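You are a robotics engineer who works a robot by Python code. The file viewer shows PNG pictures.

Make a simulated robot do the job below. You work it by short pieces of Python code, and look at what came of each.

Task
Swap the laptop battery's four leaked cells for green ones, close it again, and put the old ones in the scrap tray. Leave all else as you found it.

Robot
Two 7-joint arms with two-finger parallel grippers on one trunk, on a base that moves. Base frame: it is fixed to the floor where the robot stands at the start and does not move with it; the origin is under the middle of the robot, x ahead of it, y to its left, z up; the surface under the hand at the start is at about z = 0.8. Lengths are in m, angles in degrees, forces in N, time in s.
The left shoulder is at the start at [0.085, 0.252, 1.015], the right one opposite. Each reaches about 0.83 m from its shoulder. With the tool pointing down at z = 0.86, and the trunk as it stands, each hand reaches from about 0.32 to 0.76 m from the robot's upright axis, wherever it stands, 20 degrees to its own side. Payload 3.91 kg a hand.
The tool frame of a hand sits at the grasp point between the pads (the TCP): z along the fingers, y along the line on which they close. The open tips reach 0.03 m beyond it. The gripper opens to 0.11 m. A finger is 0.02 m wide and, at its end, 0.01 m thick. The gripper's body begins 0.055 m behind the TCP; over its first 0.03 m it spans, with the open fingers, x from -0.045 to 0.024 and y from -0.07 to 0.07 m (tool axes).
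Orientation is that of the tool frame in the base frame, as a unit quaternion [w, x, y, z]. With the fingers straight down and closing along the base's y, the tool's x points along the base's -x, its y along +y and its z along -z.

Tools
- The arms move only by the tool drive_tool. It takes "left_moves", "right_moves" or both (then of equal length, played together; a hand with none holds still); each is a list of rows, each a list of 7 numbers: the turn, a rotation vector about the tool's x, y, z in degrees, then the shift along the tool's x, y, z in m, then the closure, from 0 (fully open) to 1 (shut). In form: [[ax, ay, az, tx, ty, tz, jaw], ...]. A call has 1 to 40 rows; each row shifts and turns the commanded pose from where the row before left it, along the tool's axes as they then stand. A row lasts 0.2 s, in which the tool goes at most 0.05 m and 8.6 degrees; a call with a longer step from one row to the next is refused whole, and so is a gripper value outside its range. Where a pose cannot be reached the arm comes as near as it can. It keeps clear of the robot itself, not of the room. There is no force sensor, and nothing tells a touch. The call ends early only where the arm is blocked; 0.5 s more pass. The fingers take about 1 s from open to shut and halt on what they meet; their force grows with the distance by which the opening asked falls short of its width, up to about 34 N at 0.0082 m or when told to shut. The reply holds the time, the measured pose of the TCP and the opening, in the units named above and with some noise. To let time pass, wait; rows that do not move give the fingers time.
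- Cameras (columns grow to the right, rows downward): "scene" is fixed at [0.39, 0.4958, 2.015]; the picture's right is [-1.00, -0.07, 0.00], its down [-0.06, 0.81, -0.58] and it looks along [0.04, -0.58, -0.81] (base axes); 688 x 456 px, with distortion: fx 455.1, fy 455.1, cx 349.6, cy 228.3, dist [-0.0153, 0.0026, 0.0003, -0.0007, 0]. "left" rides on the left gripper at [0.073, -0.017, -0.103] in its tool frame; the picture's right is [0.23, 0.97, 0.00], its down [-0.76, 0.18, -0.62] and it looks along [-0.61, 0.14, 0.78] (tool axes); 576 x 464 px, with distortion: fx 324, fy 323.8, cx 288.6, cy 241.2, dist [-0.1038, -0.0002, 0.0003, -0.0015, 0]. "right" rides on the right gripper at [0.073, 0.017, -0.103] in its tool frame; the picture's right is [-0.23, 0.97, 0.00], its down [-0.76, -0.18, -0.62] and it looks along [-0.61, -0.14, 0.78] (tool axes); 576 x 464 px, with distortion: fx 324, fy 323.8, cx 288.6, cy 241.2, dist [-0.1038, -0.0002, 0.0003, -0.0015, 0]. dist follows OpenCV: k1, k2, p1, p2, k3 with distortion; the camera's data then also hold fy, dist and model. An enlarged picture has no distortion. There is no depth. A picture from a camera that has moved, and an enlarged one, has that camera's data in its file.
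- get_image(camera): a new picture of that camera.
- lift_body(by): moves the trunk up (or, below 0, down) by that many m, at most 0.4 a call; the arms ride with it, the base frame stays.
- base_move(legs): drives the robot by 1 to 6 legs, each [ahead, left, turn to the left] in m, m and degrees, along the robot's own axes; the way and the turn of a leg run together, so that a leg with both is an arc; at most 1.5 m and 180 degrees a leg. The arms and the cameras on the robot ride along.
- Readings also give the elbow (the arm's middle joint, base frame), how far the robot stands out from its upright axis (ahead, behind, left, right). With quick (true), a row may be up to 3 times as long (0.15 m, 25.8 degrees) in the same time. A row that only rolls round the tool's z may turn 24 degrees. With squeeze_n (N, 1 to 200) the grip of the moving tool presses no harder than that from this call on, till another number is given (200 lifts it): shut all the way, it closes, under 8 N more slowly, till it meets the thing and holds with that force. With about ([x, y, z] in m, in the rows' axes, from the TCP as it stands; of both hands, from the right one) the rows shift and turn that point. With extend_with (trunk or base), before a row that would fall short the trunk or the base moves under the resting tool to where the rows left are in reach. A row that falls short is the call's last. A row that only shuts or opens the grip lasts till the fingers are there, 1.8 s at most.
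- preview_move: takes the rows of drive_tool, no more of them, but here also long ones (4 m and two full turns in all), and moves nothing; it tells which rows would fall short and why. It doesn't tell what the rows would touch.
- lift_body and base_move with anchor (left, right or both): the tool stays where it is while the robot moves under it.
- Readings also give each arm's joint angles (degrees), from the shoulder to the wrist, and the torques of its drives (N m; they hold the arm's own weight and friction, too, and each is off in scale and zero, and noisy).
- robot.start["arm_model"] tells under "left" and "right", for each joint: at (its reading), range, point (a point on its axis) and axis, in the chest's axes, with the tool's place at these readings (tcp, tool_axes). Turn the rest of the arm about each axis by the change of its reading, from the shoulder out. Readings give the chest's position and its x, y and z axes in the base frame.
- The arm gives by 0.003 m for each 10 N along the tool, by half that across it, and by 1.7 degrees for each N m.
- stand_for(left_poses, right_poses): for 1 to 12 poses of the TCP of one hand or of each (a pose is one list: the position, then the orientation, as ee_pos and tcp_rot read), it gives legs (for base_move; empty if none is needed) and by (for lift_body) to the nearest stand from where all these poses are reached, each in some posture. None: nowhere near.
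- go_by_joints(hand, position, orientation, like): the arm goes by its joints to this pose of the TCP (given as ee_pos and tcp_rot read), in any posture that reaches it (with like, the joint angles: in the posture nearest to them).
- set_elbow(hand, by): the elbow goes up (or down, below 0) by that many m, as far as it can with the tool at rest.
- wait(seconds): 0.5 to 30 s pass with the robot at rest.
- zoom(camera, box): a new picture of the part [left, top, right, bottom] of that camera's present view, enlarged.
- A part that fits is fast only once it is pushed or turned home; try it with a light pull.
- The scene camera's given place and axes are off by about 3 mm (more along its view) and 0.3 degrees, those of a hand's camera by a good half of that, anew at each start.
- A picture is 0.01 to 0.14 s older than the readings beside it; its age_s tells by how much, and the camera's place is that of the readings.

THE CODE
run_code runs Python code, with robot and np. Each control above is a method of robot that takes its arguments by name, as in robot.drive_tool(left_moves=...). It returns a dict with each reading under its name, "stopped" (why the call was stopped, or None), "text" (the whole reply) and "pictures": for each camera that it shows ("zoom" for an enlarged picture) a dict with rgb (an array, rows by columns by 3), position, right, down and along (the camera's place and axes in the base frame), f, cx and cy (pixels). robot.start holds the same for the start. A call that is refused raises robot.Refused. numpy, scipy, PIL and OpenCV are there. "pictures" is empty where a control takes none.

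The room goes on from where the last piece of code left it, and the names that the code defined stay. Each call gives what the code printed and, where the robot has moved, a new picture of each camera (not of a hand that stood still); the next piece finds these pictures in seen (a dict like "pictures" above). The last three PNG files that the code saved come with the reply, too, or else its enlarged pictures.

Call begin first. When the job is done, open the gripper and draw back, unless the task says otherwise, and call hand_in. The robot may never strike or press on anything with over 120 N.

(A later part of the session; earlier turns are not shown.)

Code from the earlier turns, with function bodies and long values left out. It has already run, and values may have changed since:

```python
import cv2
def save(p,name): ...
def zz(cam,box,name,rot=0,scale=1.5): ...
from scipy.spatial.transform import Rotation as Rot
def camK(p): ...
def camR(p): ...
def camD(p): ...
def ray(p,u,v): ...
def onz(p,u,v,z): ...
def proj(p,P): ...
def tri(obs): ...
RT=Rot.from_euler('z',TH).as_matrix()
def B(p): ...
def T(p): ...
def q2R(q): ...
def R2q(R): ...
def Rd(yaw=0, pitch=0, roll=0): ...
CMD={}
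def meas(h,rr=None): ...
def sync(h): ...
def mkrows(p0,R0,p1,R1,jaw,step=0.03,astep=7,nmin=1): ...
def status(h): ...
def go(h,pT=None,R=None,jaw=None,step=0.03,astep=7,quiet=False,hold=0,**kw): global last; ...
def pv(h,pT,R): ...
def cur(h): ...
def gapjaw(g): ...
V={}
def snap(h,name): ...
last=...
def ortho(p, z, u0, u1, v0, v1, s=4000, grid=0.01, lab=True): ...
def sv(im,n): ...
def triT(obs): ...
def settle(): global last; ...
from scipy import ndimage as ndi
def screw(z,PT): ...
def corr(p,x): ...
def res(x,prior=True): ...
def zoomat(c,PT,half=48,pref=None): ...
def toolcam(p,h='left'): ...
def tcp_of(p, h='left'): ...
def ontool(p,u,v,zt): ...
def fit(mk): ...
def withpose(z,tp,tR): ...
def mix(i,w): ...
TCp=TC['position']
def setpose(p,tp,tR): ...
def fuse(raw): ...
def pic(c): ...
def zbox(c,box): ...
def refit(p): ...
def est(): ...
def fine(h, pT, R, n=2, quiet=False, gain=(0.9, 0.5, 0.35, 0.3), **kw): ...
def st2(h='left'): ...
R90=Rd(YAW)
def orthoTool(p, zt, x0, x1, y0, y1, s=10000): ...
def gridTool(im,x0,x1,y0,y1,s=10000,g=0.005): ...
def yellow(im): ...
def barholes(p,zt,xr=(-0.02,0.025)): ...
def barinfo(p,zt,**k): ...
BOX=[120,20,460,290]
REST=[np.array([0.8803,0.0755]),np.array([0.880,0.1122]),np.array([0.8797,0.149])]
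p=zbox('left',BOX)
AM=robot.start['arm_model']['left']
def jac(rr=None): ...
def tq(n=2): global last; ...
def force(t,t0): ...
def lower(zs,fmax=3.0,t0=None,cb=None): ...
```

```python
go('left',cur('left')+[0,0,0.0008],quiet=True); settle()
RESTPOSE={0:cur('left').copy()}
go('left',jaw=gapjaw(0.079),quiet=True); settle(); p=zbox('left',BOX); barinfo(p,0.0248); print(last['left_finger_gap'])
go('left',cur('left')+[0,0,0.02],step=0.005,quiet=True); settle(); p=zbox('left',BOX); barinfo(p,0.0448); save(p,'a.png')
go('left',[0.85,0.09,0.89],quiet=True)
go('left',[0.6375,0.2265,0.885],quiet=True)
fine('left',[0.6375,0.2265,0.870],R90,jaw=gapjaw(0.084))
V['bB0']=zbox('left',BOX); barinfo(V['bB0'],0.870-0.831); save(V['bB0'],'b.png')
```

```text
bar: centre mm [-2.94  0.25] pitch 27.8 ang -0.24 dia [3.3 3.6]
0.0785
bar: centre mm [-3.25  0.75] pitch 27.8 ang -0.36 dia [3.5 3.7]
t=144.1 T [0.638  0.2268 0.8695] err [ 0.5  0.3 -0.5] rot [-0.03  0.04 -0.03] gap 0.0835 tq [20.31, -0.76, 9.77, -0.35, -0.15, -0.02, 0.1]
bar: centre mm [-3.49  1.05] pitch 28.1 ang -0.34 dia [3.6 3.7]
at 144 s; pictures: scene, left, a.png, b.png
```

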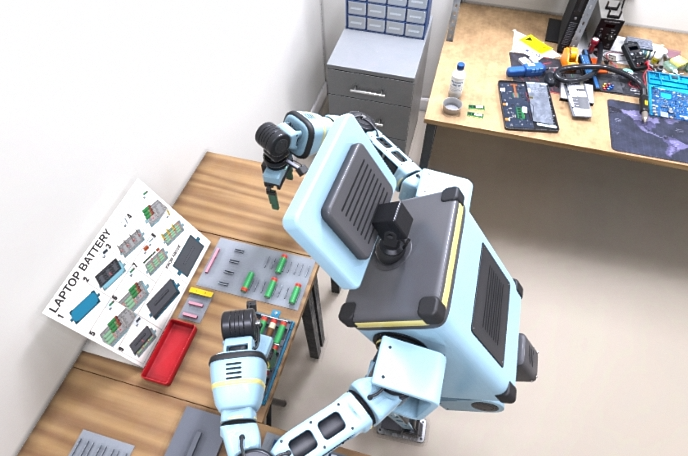

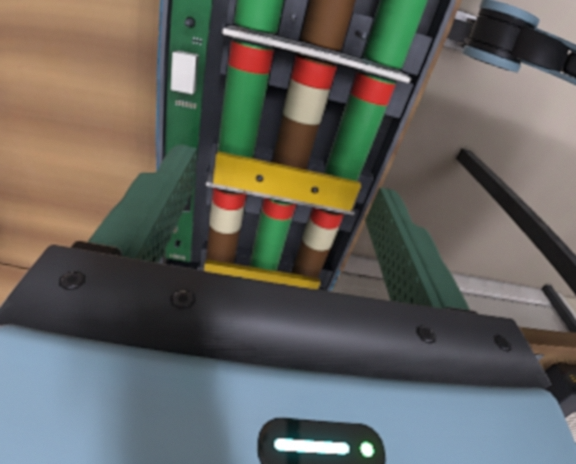

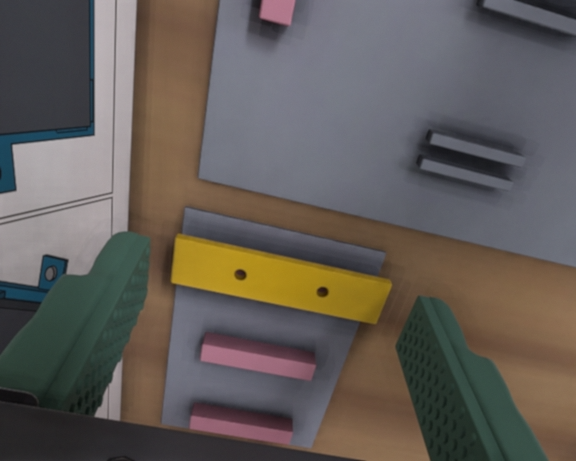

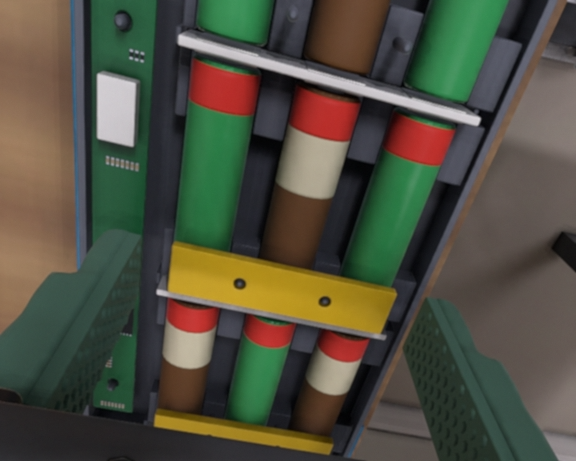

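```python
def nudge(dx=0,dy=0,dzw=0,dang=0,step=0.002):
    p,R=CMD['left']; d=R@np.array([dx,dy,0])+np.array([0,0,dzw])
    go('left',T(p+d),R@Rot.from_euler('z',dang,degrees=True).as_matrix(),quiet=True,step=step); settle()
def takebar(name,ztop=0.831):
    c,d=barinfo(zbox('left',BOX),cur('left')[2]-ztop)
    nudge(c[0]+0.003,c[1]-0.00015)
    t0=tq(); cc=cur('left')
    go('left',[cc[0],cc[1],ztop+0.030],step=0.004,quiet=True); settle()
    c,d=barinfo(zbox('left',BOX),0.030); nudge(0,c[1]-0.00015); cc=cur('left')
    go('left',[cc[0],cc[1],ztop+0.0248],step=0.002,quiet=True); F=force(tq(),t0); print('F',F); st2()
    assert F[2]<3.5
    barinfo(zbox('left',BOX),0.0248)
    go('left',jaw=gapjaw(0.05),squeeze_n=15,quiet=True); settle(); st2()
    V[name+'2']=zbox('left',BOX); barinfo(V[name+'2'],0.0248)
    go('left',cur('left')+[0,0,0.003],step=0.001,quiet=True); settle(); st2()
    V[name+'3']=zbox('left',BOX); barinfo(V[name+'3'],0.0248)
    go('left',cur('left')+[0,0,0.005],step=0.001,quiet=True); settle(); st2()
    V[name+'4']=zbox('left',BOX); barinfo(V[name+'4'],0.0248)
    go('left',cur('left')+[0,0,0.012],step=0.004,quiet=True); settle(); st2()
    V[name+'5']=zbox('left',BOX); barinfo(V[name+'5'],0.0248)
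    sv(np.hstack([V[name+'2']['rgb'],V[name+'5']['rgb']]),'a.png')
takebar('bB')
```

```text
bar: centre mm [-3.49  1.04] pitch 28.1 ang -0.36 dia [3.6 3.7]
bar: centre mm [-3.1  -0.01] pitch 28.23 ang -0.41 dia [3.7 3.7]
F [ 0.3256 -0.3282  0.5642]
t=150.3 T [0.6378 0.2271 0.856 ] err [1.  0.1 0.2] rot [-0.03  0.03 -0.04] gap 0.0835 tq [20.21, -0.42, 9.79, -0.45, -0.06, 0.03, 0.06]
bar: centre mm [-3.26  0.07] pitch 28.07 ang -0.42 dia [3.8 3.8]
t=152.0 T [0.6378 0.227  0.856 ] err [ 1.  -0.   0.2] rot [-0.03  0.03 -0.04] gap 0.0718 tq [20.21, -0.62, 10.25, -0.05, -0.13, 0.04, 0.0]
bar: centre mm [-3.27  0.22] pitch 28.02 ang -0.44 dia [3.7 3.8]
t=153.6 T [0.6374 0.2262 0.859 ] err [ 0.6 -0.8  0.2] rot [-0.05  0.13 -0.01] gap 0.0718 tq [20.53, -0.52, 10.1, -0.28, -0.11, -0.04, 0.0]
bar: centre mm [-3.19  0.27] pitch 28.02 ang -0.43 dia [3.6 3.6]
t=155.6 T [0.6374 0.227  0.8644] err [0.7 0.  0.6] rot [-0.06  0.05 -0.01] gap 0.0718 tq [20.55, -0.56, 9.71, -0.57, -0.09, -0.07, -0.01]
bar: centre mm [-3.2   0.27] pitch 28.03 ang -0.39 dia [3.5 3.6]
t=157.3 T [0.6375 0.2276 0.8756] err [ 0.7  0.6 -0.2] rot [-0.07  0.06 -0.04] gap 0.0718 tq [20.17, -0.76, 9.49, -0.45, -0.05, -0.03, -0.05]
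bar: centre mm [-3.17  0.28] pitch 28.03 ang -0.33 dia [3.5 3.5]
at 157 s; pictures: scene, left, a.png
```

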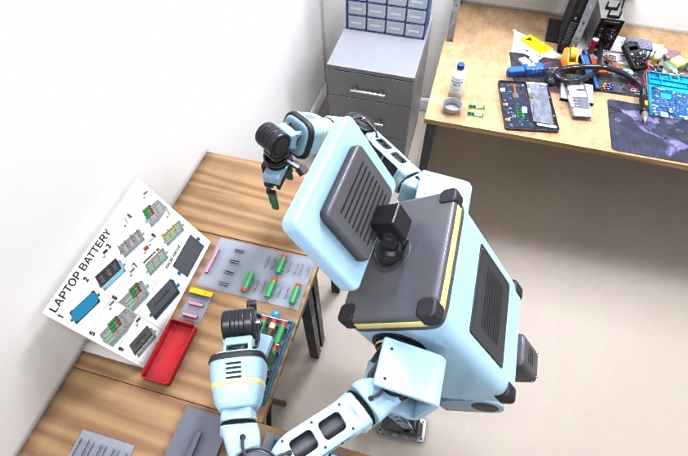

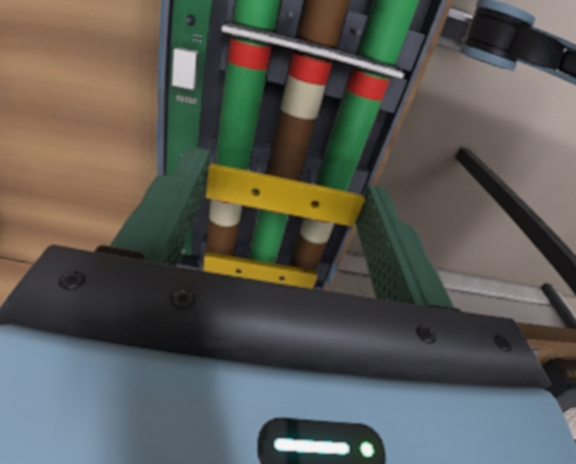

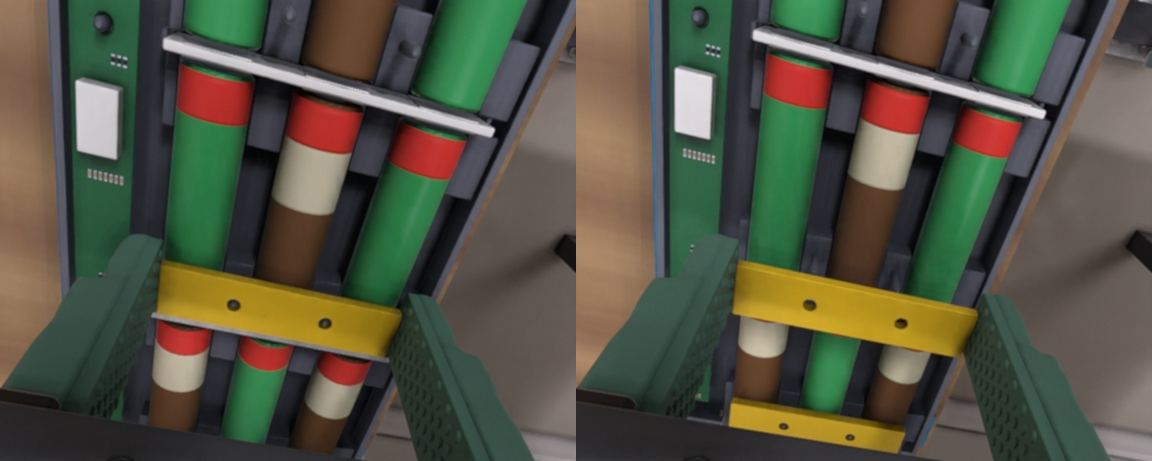

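```python
def restbar(k):
    u,v=REST[k]; v=v-0.0028
    go('left',cur('left')+[0,0,0.015],step=0.01,quiet=True)
    go('left',[u-0.02,v,0.89],quiet=True,step=0.025)
    fine('left',[u,v,0.86],R90)
    p=zbox('left',BOX); barinfo(p,0.0248)
    sv(gridTool(orthoTool(p,0.86-0.811,-0.03,0.03,-0.045,0.045),-0.03,0.03,-0.045,0.045),'c.png')
    go('left',[u,v,0.844],step=0.004,quiet=True)
    ok=lower(np.arange(0.841,0.835,-0.001),2.5)
    assert ok
    go('left',cur('left')+[0,0,0.0006],quiet=True); settle()
    RESTPOSE[k]=cur('left').copy()
    go('left',jaw=gapjaw(0.079),quiet=True); settle(); barinfo(zbox('left',BOX),0.0248)
    go('left',cur('left')+[0,0,0.02],step=0.005,quiet=True); settle(); p=zbox('left',BOX); save(p,'a.png')
    go('left',[u-0.03,v,0.89],quiet=True)
restbar(1)
go('left',[0.6365,0.297,0.885],quiet=True)
fine('left',[0.6365,0.297,0.870],R90,jaw=gapjaw(0.084))
V['bC0']=zbox('left',BOX); barinfo(V['bC0'],0.870-0.831); save(V['bC0'],'b.png')
```

```text
t=163.7 T [0.8798 0.1101 0.8603] err [-0.2  0.7  0.3] rot [-0.04  0.09 -0.  ] gap 0.0718 tq [33.47, 0.92, 7.43, -0.54, -0.1, -0.05, -0.01]
bar: centre mm [-3.2   0.31] pitch 28.03 ang -0.21 dia [3.5 3.6]
z 0.8410 est [0.8808 0.1108 0.841 ] F [ 0.1 -0.5  0.5]
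z 0.8400 est [0.8808 0.1108 0.8395] F [ 0.2 -0.   0.4]
z 0.8390 est [0.8797 0.1096 0.8383] F [ 0.  -0.2  0.6]
z 0.8380 est [0.8797 0.1096 0.8383] F [0.6 0.  4. ]
bar: centre mm [-3.83  0.43] pitch 28.22 ang -0.3 dia [3.5 3.8]
t=182.2 T [0.6371 0.2965 0.8699] err [ 0.6 -0.5 -0.1] rot [-0.03  0.02  0.02] gap 0.0836 tq [18.53, -0.66, 10.22, -0.79, -0.07, 0.07, 0.1]
bar: centre mm [-3.83  0.26] pitch 28.12 ang -0.28 dia [3.6 3.7]
at 182 s; pictures: scene, left, c.png, a.png, b.png
```

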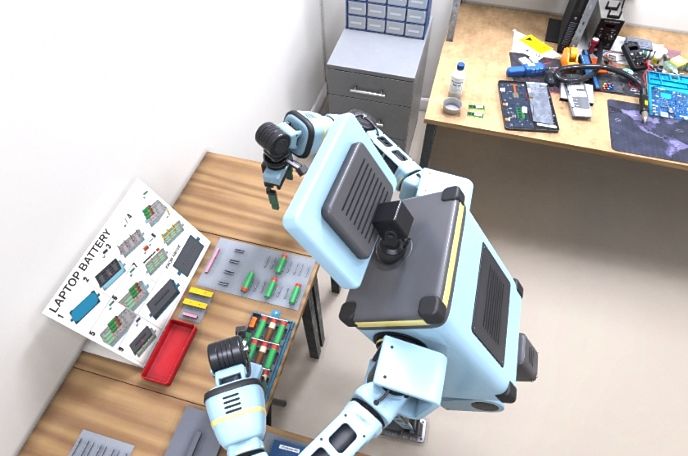

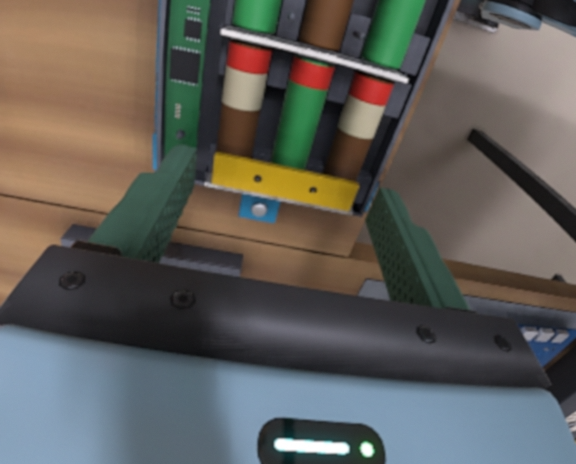

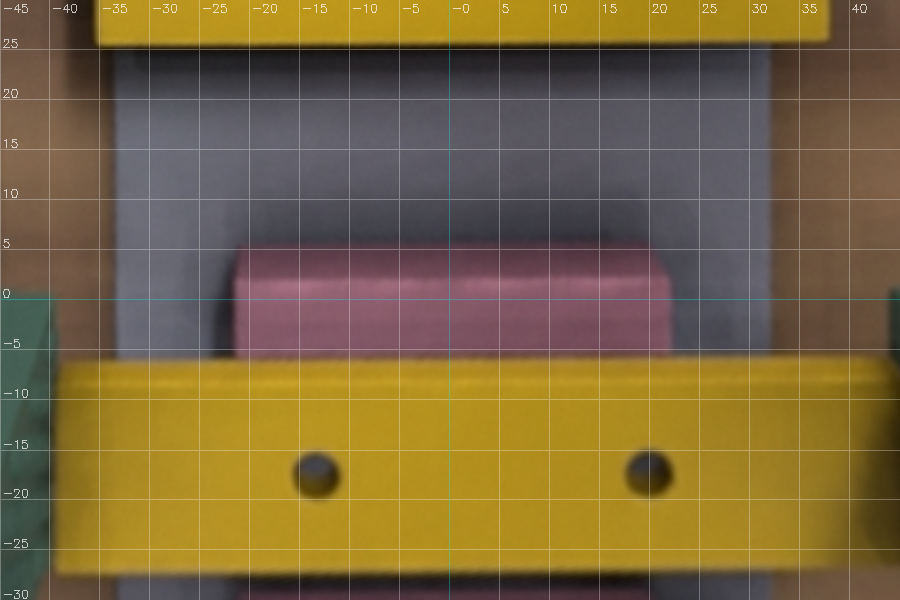

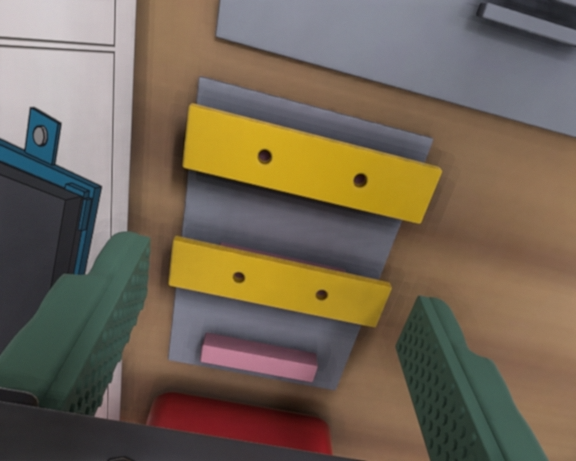

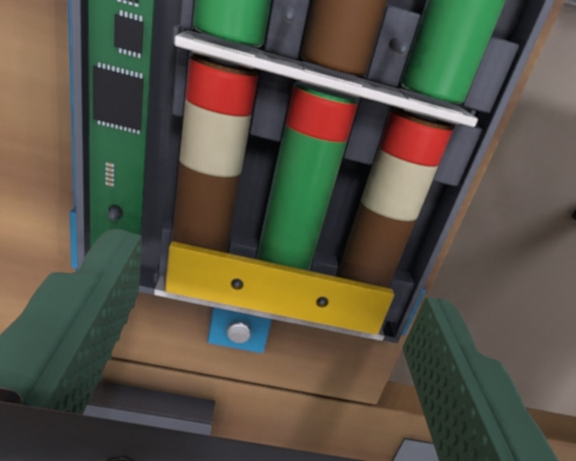

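```python
takebar('bC')
```

```text
bar: centre mm [-3.83  0.26] pitch 28.12 ang -0.27 dia [3.6 3.6]
bar: centre mm [-1.95 -0.06] pitch 27.97 ang -0.32 dia [3.8 3.8]
F [ 0.2672 -0.0137 -0.0407]
t=188.6 T [0.6376 0.2985 0.8557] err [ 1.   0.7 -0.1] rot [-0.03 -0.    0.02] gap 0.0836 tq [18.38, -0.52, 10.17, -0.74, -0.12, -0.01, 0.09]
bar: centre mm [-2.23  1.28] pitch 28.13 ang -0.29 dia [3.8 3.9]
t=190.0 T [0.6376 0.2978 0.8558] err [ 1. -0. -0.] rot [-0.12  0.17 -0.02] gap 0.0715 tq [18.85, -0.66, 10.43, -1.27, -0.84, -0.26, 0.02]
bar: centre mm [-2.29  0.32] pitch 28.14 ang -0.34 dia [3.7 3.8]
t=191.6 T [0.6389 0.2992 0.8597] err [2.4 1.3 0.9] rot [-0.05  0.05 -0.03] gap 0.0715 tq [18.69, -1.68, 10.38, -0.45, -0.36, -0.1, 0.01]
bar: centre mm [-2.22  0.34] pitch 28.14 ang -0.36 dia [3.6 3.7]
t=193.5 T [0.6368 0.2984 0.8648] err [0.3 0.6 1. ] rot [-0.   -0.01 -0.05] gap 0.0715 tq [17.7, -0.69, 10.18, -0.62, -0.05, 0.02, 0.03]
bar: centre mm [-2.25  0.3 ] pitch 28.12 ang -0.38 dia [3.7 3.8]
t=195.1 T [0.639  0.2985 0.8761] err [2.4 0.7 0.3] rot [ 0.01 -0.07 -0.01] gap 0.0715 tq [17.73, -1.3, 10.21, -0.61, -0.16, -0.04, 0.03]
bar: centre mm [-2.19  0.32] pitch 28.19 ang 0.02 dia [3.8 3.6]
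at 195 s; pictures: scene, left, a.png
```

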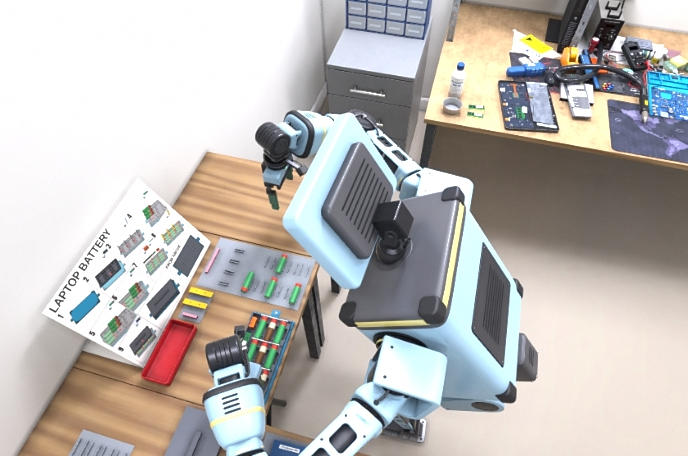

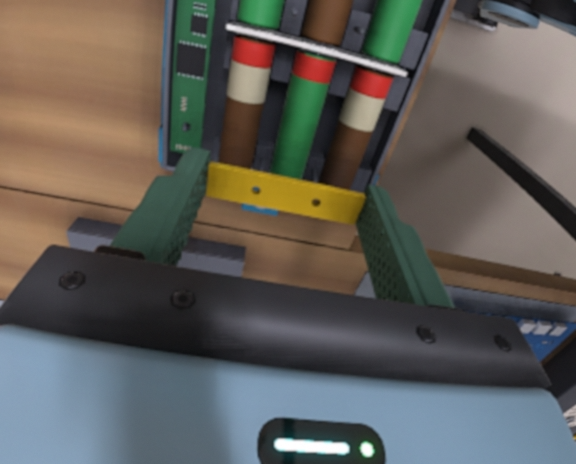

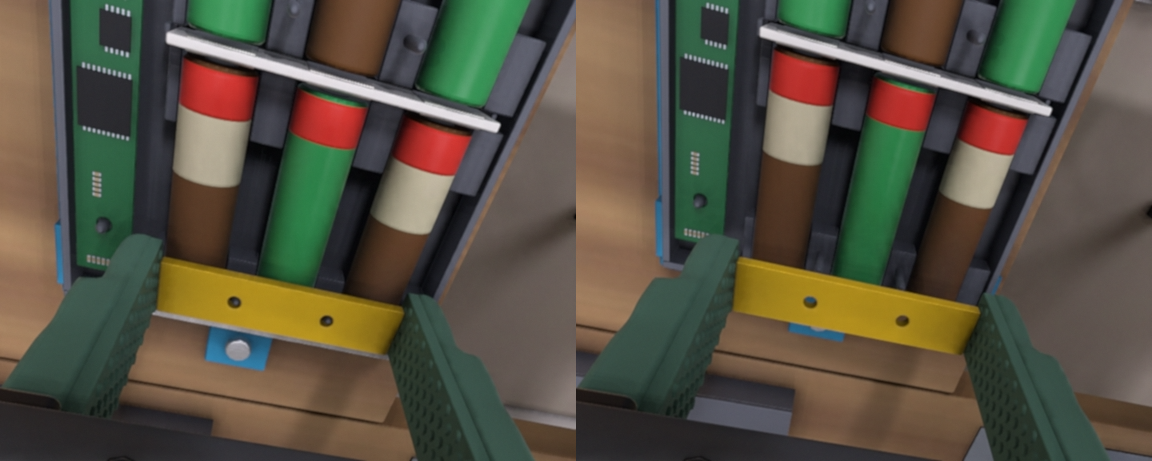

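```python
REST[2]=REST[2]+[0,0.0006]
restbar(2)
go('left',[0.64,0.15,0.90],quiet=True)
fine('left',[0.638,0.137,0.875],R90,jaw=gapjaw(0.02))
V['cA0']=zbox('left',BOX); save(V['cA0'],'b.png')
sv(ortho(V['cA0'],0.8185,0.585,0.69,0.085,0.19,8000,0.01),'c.png')
```

```text
t=201.8 T [0.8793 0.1475 0.859 ] err [-0.4  0.7 -1. ] rot [-0.02 -0.04 -0.01] gap 0.0715 tq [33.36, 0.13, 8.12, 0.0, -0.1, 0.02, -0.05]
bar: centre mm [-2.29  0.35] pitch 28.1 ang -0.38 dia [3.6 3.7]
z 0.8410 est [0.8807 0.1482 0.8396] F [ 0.2 -0.1  0.5]
z 0.8400 est [0.8795 0.1475 0.8387] F [0.2 0.1 0.9]
z 0.8390 est [0.8795 0.1479 0.8379] F [ 0.5 -0.1  2.3]
z 0.8380 est [0.8795 0.1479 0.8379] F [0.6 0.1 3.9]
bar: centre mm [-2.9   0.35] pitch 28.41 ang -0.35 dia [3.5 3.7]
t=220.8 T [0.6379 0.1368 0.8752] err [-0.1 -0.2  0.2] rot [ 0.02  0.09 -0.13] gap 0.0199 tq [22.98, 0.48, 10.57, -0.51, -0.1, 0.01, 0.03]
at 221 s; pictures: scene, left, a.png, b.png, c.png
```

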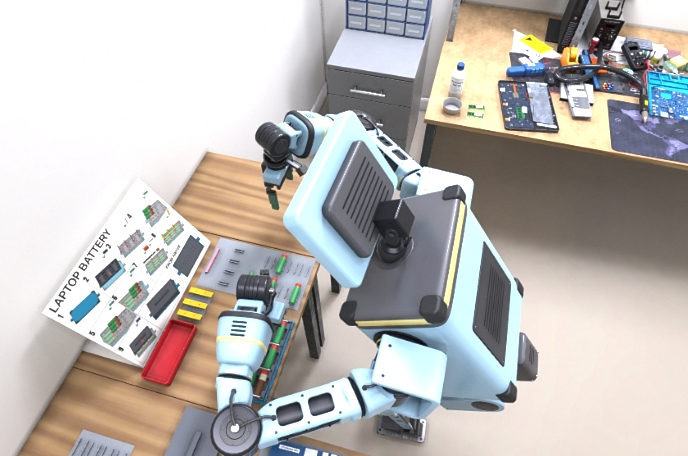

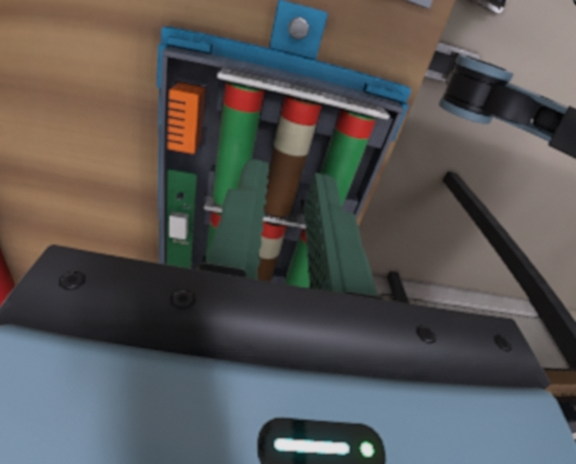

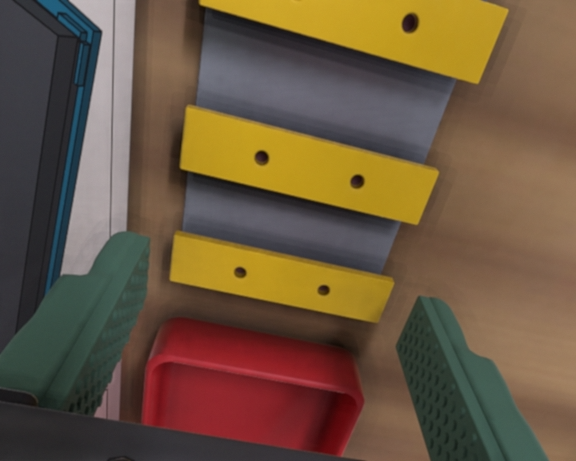

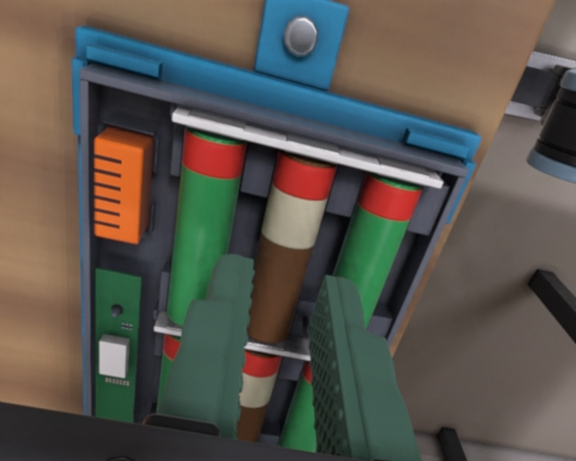

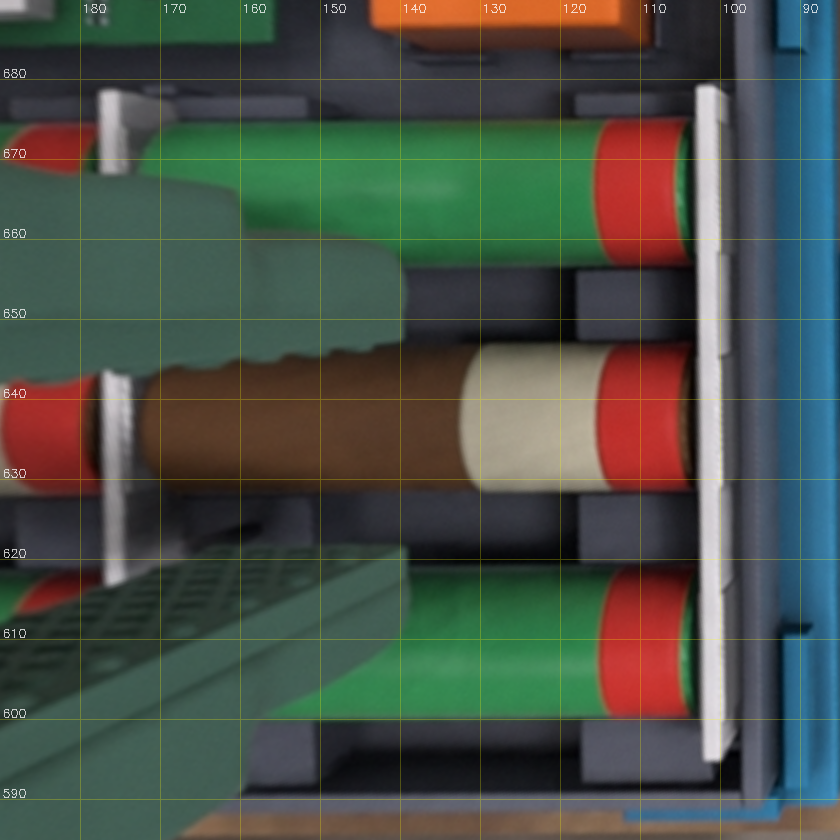

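```python
z=zbox('left',[215,140,375,269]); save(z,'a.png')
q=setpose(z,np.zeros(3),np.eye(3))
s_=14000
yy,zz_=np.meshgrid(np.arange(-0.032,0.032,1/s_),np.arange(-0.005,0.036,1/s_))
P=np.stack([np.full_like(yy,0.01),yy,zz_],-1).reshape(-1,3); uv=proj(q,P).reshape(*yy.shape,2).astype(np.float32)
im=cv2.remap(z['rgb'],uv[...,0],uv[...,1],cv2.INTER_CUBIC); ov=im.copy()
for y in np.arange(-0.03,0.031,0.005): c_=int((y+0.032)*s_); cv2.line(ov,(c_,0),(c_,2000),(255,255,255)); cv2.putText(im,'%.0f'%(y*1000),(c_,12),0,.4,(255,255,0))
for y in np.arange(0,0.036,0.005): c_=int((y+0.005)*s_); cv2.line(ov,(0,c_),(2000,c_),(255,255,255)); cv2.putText(im,'%.0f'%(y*1000),(0,c_),0,.4,(255,255,0))
sv(cv2.addWeighted(im,.7,ov,.3,0),'b.png'); print(last['left_finger_gap'])
```

```text
0.0199
at 221 s; pictures: a.png, b.png
```

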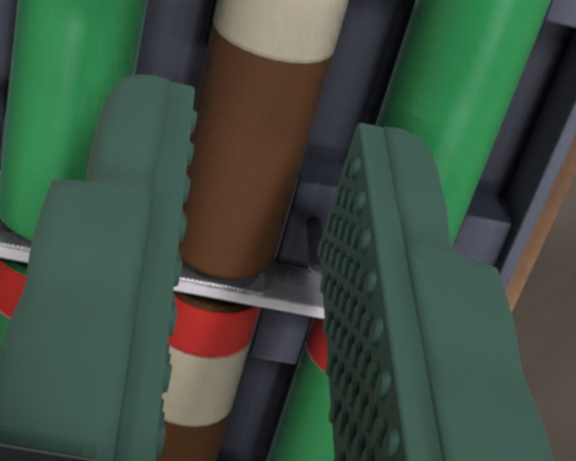

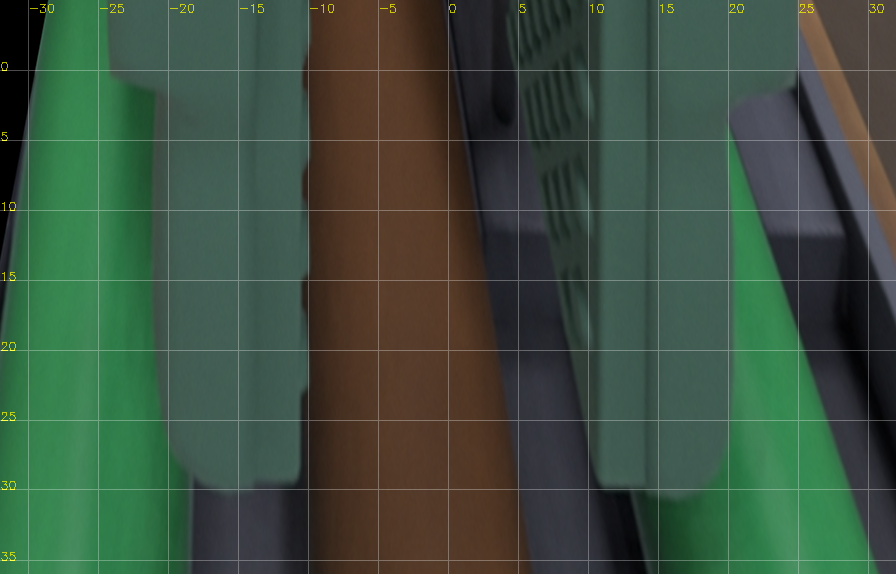

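```python
RC=0.0091
def edges1d(prof,thr):
    s=np.sign(prof-thr); idx=np.where(s[:-1]!=s[1:])[0]
    return [(i+(thr-prof[i])/(prof[i+1]-prof[i]),int(s[i+1])) for i in idx]
def cellinfo(p,za,y0=0.0,show=None,pr=True,xr=(0.0,0.05),ret=False):
    # za: tool-z of the cell axis. Finds the red band near y0: its centre y, its width, and its two edges along x on the top line
    s=10000; X0,X1=xr; Y0,Y1=y0-0.014,y0+0.014
    im=orthoTool(p,za,X0,X1,Y0,Y1,s); f=cv2.GaussianBlur(im,(0,0),1).astype(float)
    red=(f[...,0]-1.0*f[...,1]-0.8*f[...,2])
    m=(f[...,0]>2.3*f[...,1])&(f[...,0]>60)
    lab,n=ndi.label(m); sz=ndi.sum(m,lab,range(1,n+1)); mm=lab==(np.argmax(sz)+1)
    cols=np.where(mm.sum(0)>25)[0]; ya=Y0+cols[0]/s; yb=Y0+(cols[-1]+1)/s
    # silhouette -> axis: tangent rays from the camera
    c=TCp; a1=np.arctan2(ya-c[1],za-c[2]); a2=np.arctan2(yb-c[1],za-c[2]); am=(a1+a2)/2
    yc=c[1]+np.tan(am)*(za-c[2]); rad=np.sin((a2-a1)/2)*(za-c[2])/np.cos(am)
    im2=orthoTool(p,za-RC,X0,X1,yc-0.001,yc+0.001,s).astype(float).mean(1)
    rr_=im2[:,0]/(im2[:,0]+im2[:,1]+1); e=edges1d(rr_,0.66)
    xs=[X1-(i+.5)/s for i,_ in e]
    if pr: print('cell y %.2f dia %.2f band x'%(yc*1000,rad*2000),np.round(np.array(xs)*1000,2))
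    if show: sv(gridTool(orthoTool(p,za,-0.035,0.05,-0.045,0.045),-0.035,0.05,-0.045,0.045),show)
    return yc,rad,xs
ZC=0.8192
p=zbox('left',BOX)
for y0 in (-0.028,0,0.028): cellinfo(p,0.875-ZC,y0)
go('left',[0.638,0.136,0.862],jaw=gapjaw(0.0235),step=0.004,quiet=True); settle()
go('left',jaw=gapjaw(0.019),quiet=True); settle(); st2()
p=zbox('left',BOX)
for y0 in (-0.028,0,0.028): cellinfo(p,0.862-ZC,y0,show='a.png')
```

```text
cell y -27.81 dia 18.02 band x [33.66 24.55]
cell y 0.20 dia 17.78 band x [34.28 24.62]
cell y 28.33 dia 16.84 band x [33.89 24.86]
t=223.5 T [0.637  0.1359 0.8634] err [-1.  -0.1  1.4] rot [ 0.04  0.12 -0.06] gap 0.0191 tq [22.63, -0.08, 10.22, -0.47, -0.12, 0.0, 0.04]
cell y -28.30 dia 18.00 band x [32.15 23.07]
cell y -0.41 dia 17.77 band x [32.75 23.14]
cell y 27.66 dia 16.65 band x [32.42 23.4 ]
at 224 s; pictures: scene, left, a.png
```

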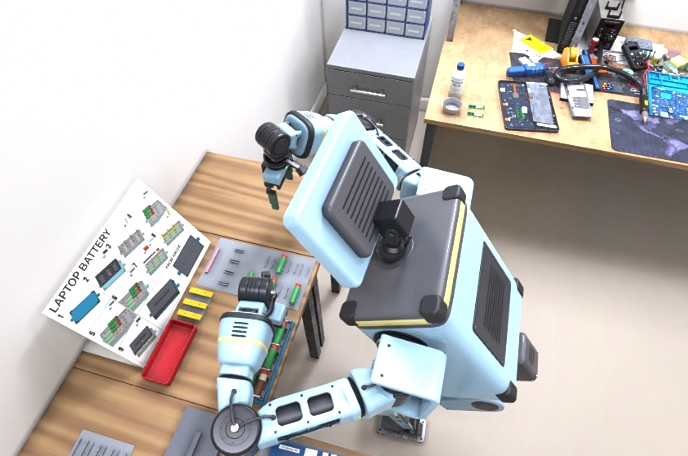

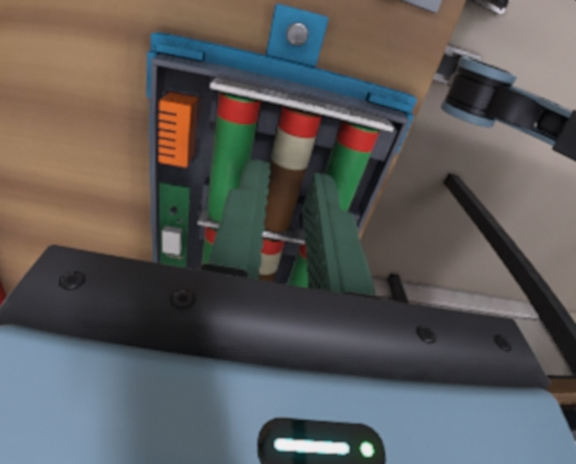

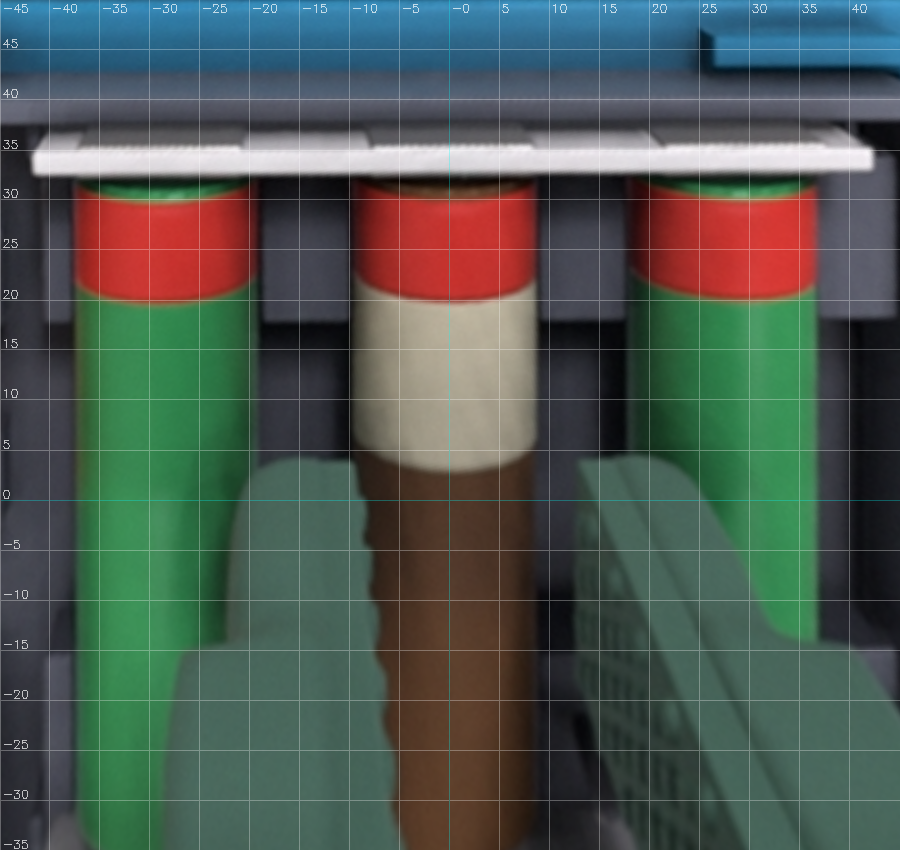

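```python
nudge(0,-0.0006)
def cb(): cellinfo(zbox('left',BOX),cur('left')[2]-ZC)
cb()
t0=tq()
lower([0.858,0.856,0.854,0.853,0.852,0.851,0.850,0.849,0.848],3.0,t0=t0,cb=cb)
print(last['left_finger_gap']); p=zbox('left',BOX); save(p,'a.png')
```

```text
cell y 0.79 dia 17.75 band x [32.7  23.02]
z 0.8580 est [0.6388 0.1362 0.8586] F [-0.1 -0.4 -0.3] cell y 1.04 dia 17.44 band x [32.92 23.27]
z 0.8560 est [0.6382 0.1356 0.857 ] F [-0.3 -0.4 -0.8] cell y 1.03 dia 17.44 band x [33.06 23.45]
z 0.8540 est [0.6381 0.1356 0.8549] F [-0.1 -0.7  0.3] cell y 0.03 dia 17.65 band x [32.8  23.22]
z 0.8530 est [0.639  0.1366 0.8541] F [-0.5 -0.7  1.2] cell y 0.68 dia 17.54 band x [33.12 23.56]
z 0.8520 est [0.6387 0.1366 0.8537] F [-0.8 -0.4  4.4] cell y 0.38 dia 17.34 band x [33.25 23.73]
0.019
at 234 s; pictures: scene, left, a.png
```

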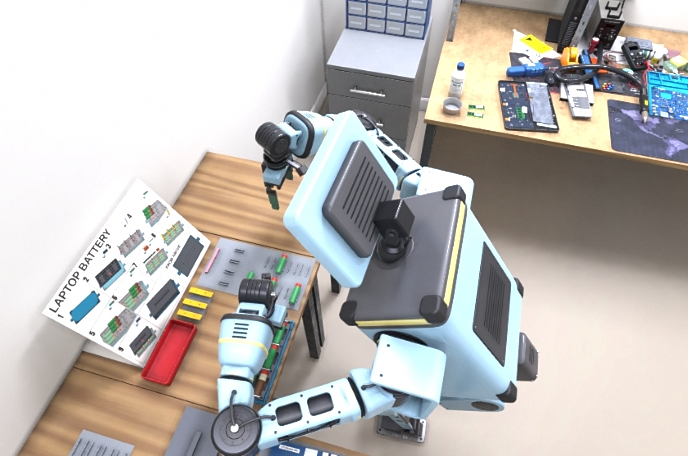

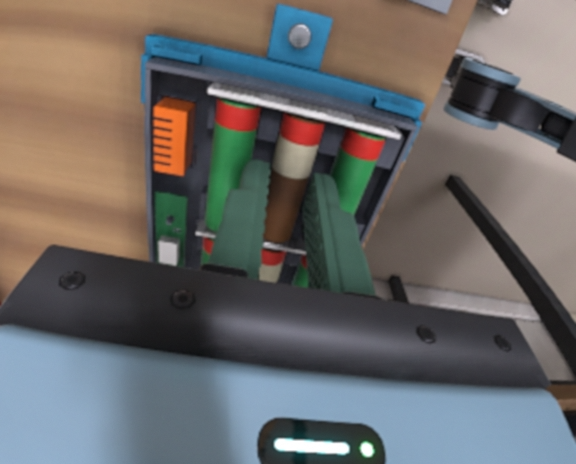

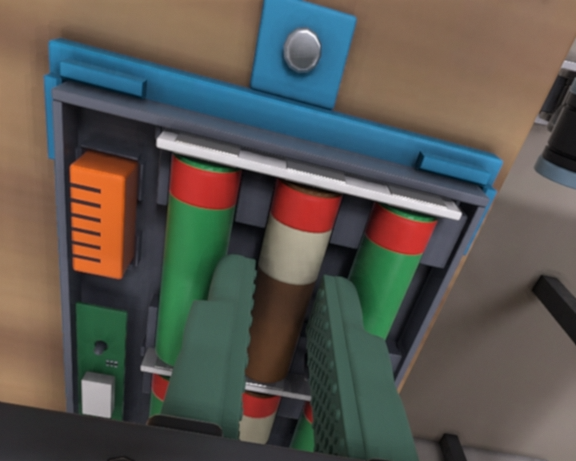

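```python
c=cur('left'); go('left',[c[0],c[1],0.862],quiet=True,step=0.003)
go('left',jaw=gapjaw(0.023),quiet=True); go('left',jaw=gapjaw(0.018),quiet=True); settle(); print(last['left_finger_gap'])
nudge(0,0.0003)
def cb():
    cellinfo(zbox('left',BOX),cur('left')[2]-ZC); print('   gap',last['left_finger_gap'])
go('left',[cur('left')[0],cur('left')[1],0.858],quiet=True,step=0.002)
t0=tq(); cb()
lower([0.856,0.854,0.853,0.852,0.851,0.850,0.849,0.848],6.0,t0=t0,cb=cb)
p=zbox('left',[215,80,375,209]); save(p,'a.png')
```

```text
0.0179
cell y 0.39 dia 17.55 band x [32.83 23.25]
   gap 0.0179
z 0.8560 est [0.6377 0.1358 0.8571] F [-0.2 -0.4 -1.6] cell y 0.49 dia 17.55 band x [32.67 23.06]
   gap 0.0179
z 0.8540 est [0.6381 0.135  0.8553] F [-0.1  0.  -0.4] cell y 0.48 dia 17.54 band x [32.82 23.23]
   gap 0.0179
z 0.8530 est [0.6382 0.1357 0.8535] F [-0.   0.2 -0.1] cell y 0.58 dia 17.54 band x [32.64 23.03]
   gap 0.0179
z 0.8520 est [0.6383 0.1361 0.853 ] F [-0.2 -0.3  2.1] cell y 0.43 dia 17.44 band x [32.72 23.13]
   gap 0.0178
z 0.8510 est [0.6377 0.1357 0.8525] F [-0.5  0.3  1.2] cell y 0.28 dia 17.54 band x [32.79 23.22]
   gap 0.0178
z 0.8500 est [0.638  0.1357 0.8525] F [-3.2 -0.5  3. ] cell y 0.33 dia 17.44 band x [33.11 23.61]
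   gap 0.0176
z 0.8490 est [0.638  0.1358 0.852 ] F [-4.4 -0.1  5.1] cell y 0.28 dia 17.34 band x [33.31 23.87]
   gap 0.0176
z 0.8480 est [0.638  0.1357 0.8493] F [-2.2  0.2  6.5] cell y 0.03 dia 17.24 band x [33.22 23.75]
   gap 0.0176
at 251 s; pictures: scene, left, a.png
```

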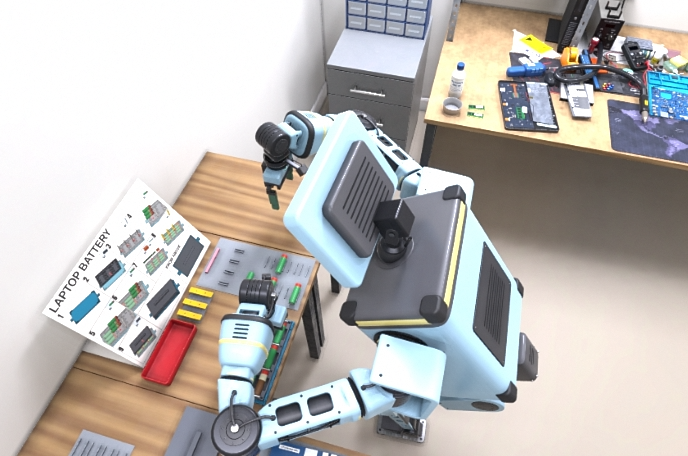

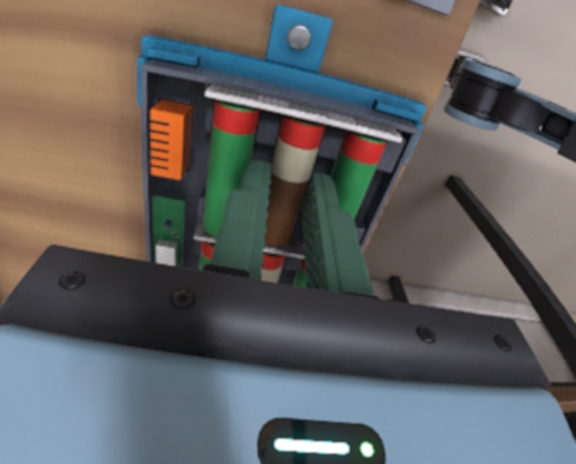

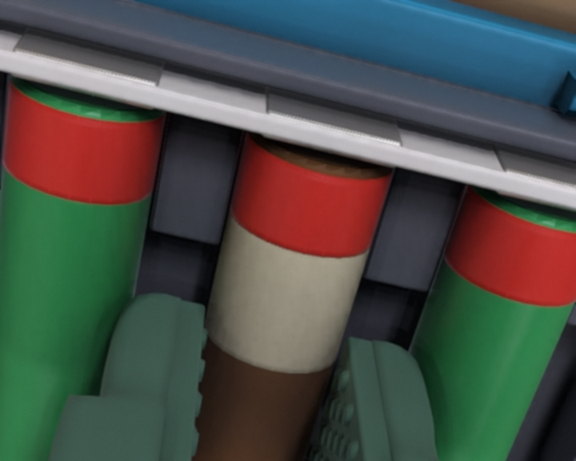

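```python
go('left',jaw=1.0,squeeze_n=20,quiet=True); F=force(tq(),t0); print(F); st2()
BOX2=[170,50,430,260]
V['cA1']=zbox('left',BOX); cellinfo(V['cA1'],0.0312)
for dz in (0.002,0.002,0.003,0.005):
    go('left',cur('left')+[0,0,dz],quiet=True,step=0.001); F=force(tq(),t0); print(np.round(F,1),T(est()[0]),last['left_finger_gap']); p=zbox('left',BOX); cellinfo(p,0.0312)
sv(np.hstack([V['cA1']['rgb'],p['rgb']]),'a.png'); V['cA2']=p
```

```text
[-4.5193 -0.2323  6.1543]
t=252.4 T [0.638  0.1358 0.8491] err [-0.3 -0.2  1.1] rot [-0.05  0.19 -0.11] gap 0.0167 tq [21.66, 0.67, 8.67, -1.11, -1.06, -0.05, -0.01]
cell y 0.28 dia 17.73 band x [32.42 22.77]
[-4.  -0.9 -0.5] [0.6381 0.1358 0.8491] 0.0167
cell y 0.38 dia 17.53 band x [32.44 22.77]
[0.2 0.4 0. ] [0.6386 0.136  0.8538] 0.0167
cell y 0.13 dia 18.03 band x [32.39 22.76]
[-0.1  0.1 -1.3] [0.6392 0.1355 0.8561] 0.0167
cell y 0.03 dia 18.23 band x [32.38 22.78]
[ 0.1 -0.1 -0.4] [0.6378 0.1372 0.8605] 0.0167
cell y -0.17 dia 18.23 band x [32.39 22.77]
at 260 s; pictures: scene, left, a.png
```

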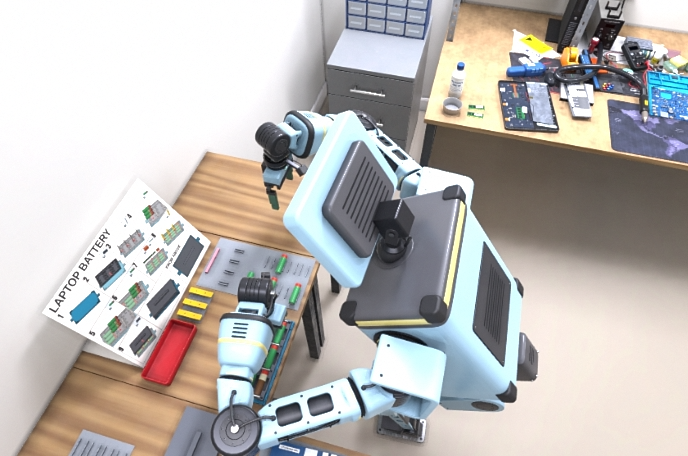

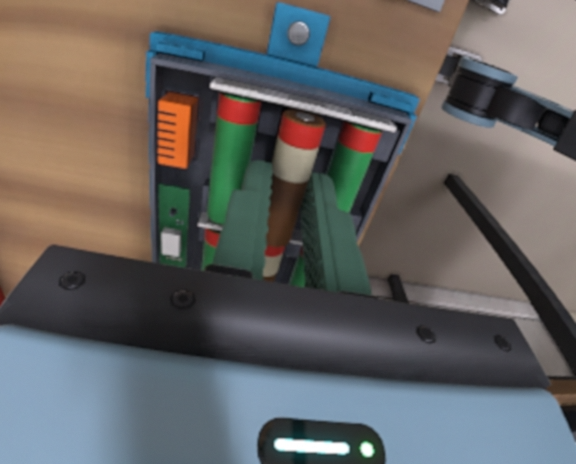

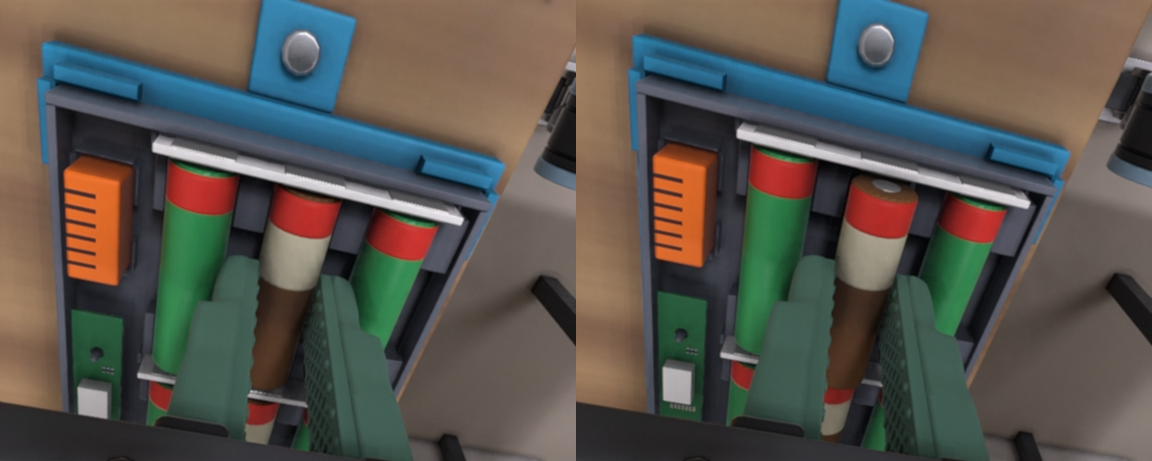

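```python
go('left',cur('left')+[0,0,0.012],quiet=True,step=0.004); settle(); V['cA3']=zbox('left',BOX); save(V['cA3'],'a.png')
go('left',cur('left')+[0,0,0.025],quiet=True,step=0.01)
go('left',[0.85,0.22,0.90],quiet=True,step=0.025); settle(); V['t0']=pic('left')
fine('left',[0.885,0.295,0.90],R90,n=1); V['t1']=pic('left'); cellinfo(zbox('left',BOX),0.0312)
sv(np.hstack([V['t0']['rgb'],V['t1']['rgb']]),'b.png')
sv(ortho(V['t1'],0.825,0.82,0.95,0.15,0.37,4500,0.01),'c.png')
```

```text
t=268.4 T [0.8867 0.2957 0.9001] err [1.7 0.7 0.1] rot [-0.01  0.12 -0.06] gap 0.0164 tq [33.01, 0.18, 7.62, 0.54, -0.08, 0.08, 0.03]
cell y -0.17 dia 27.66 band x [37.44 32.42 22.8 ]
at 268 s; pictures: scene, left, a.png, b.png, c.png
```

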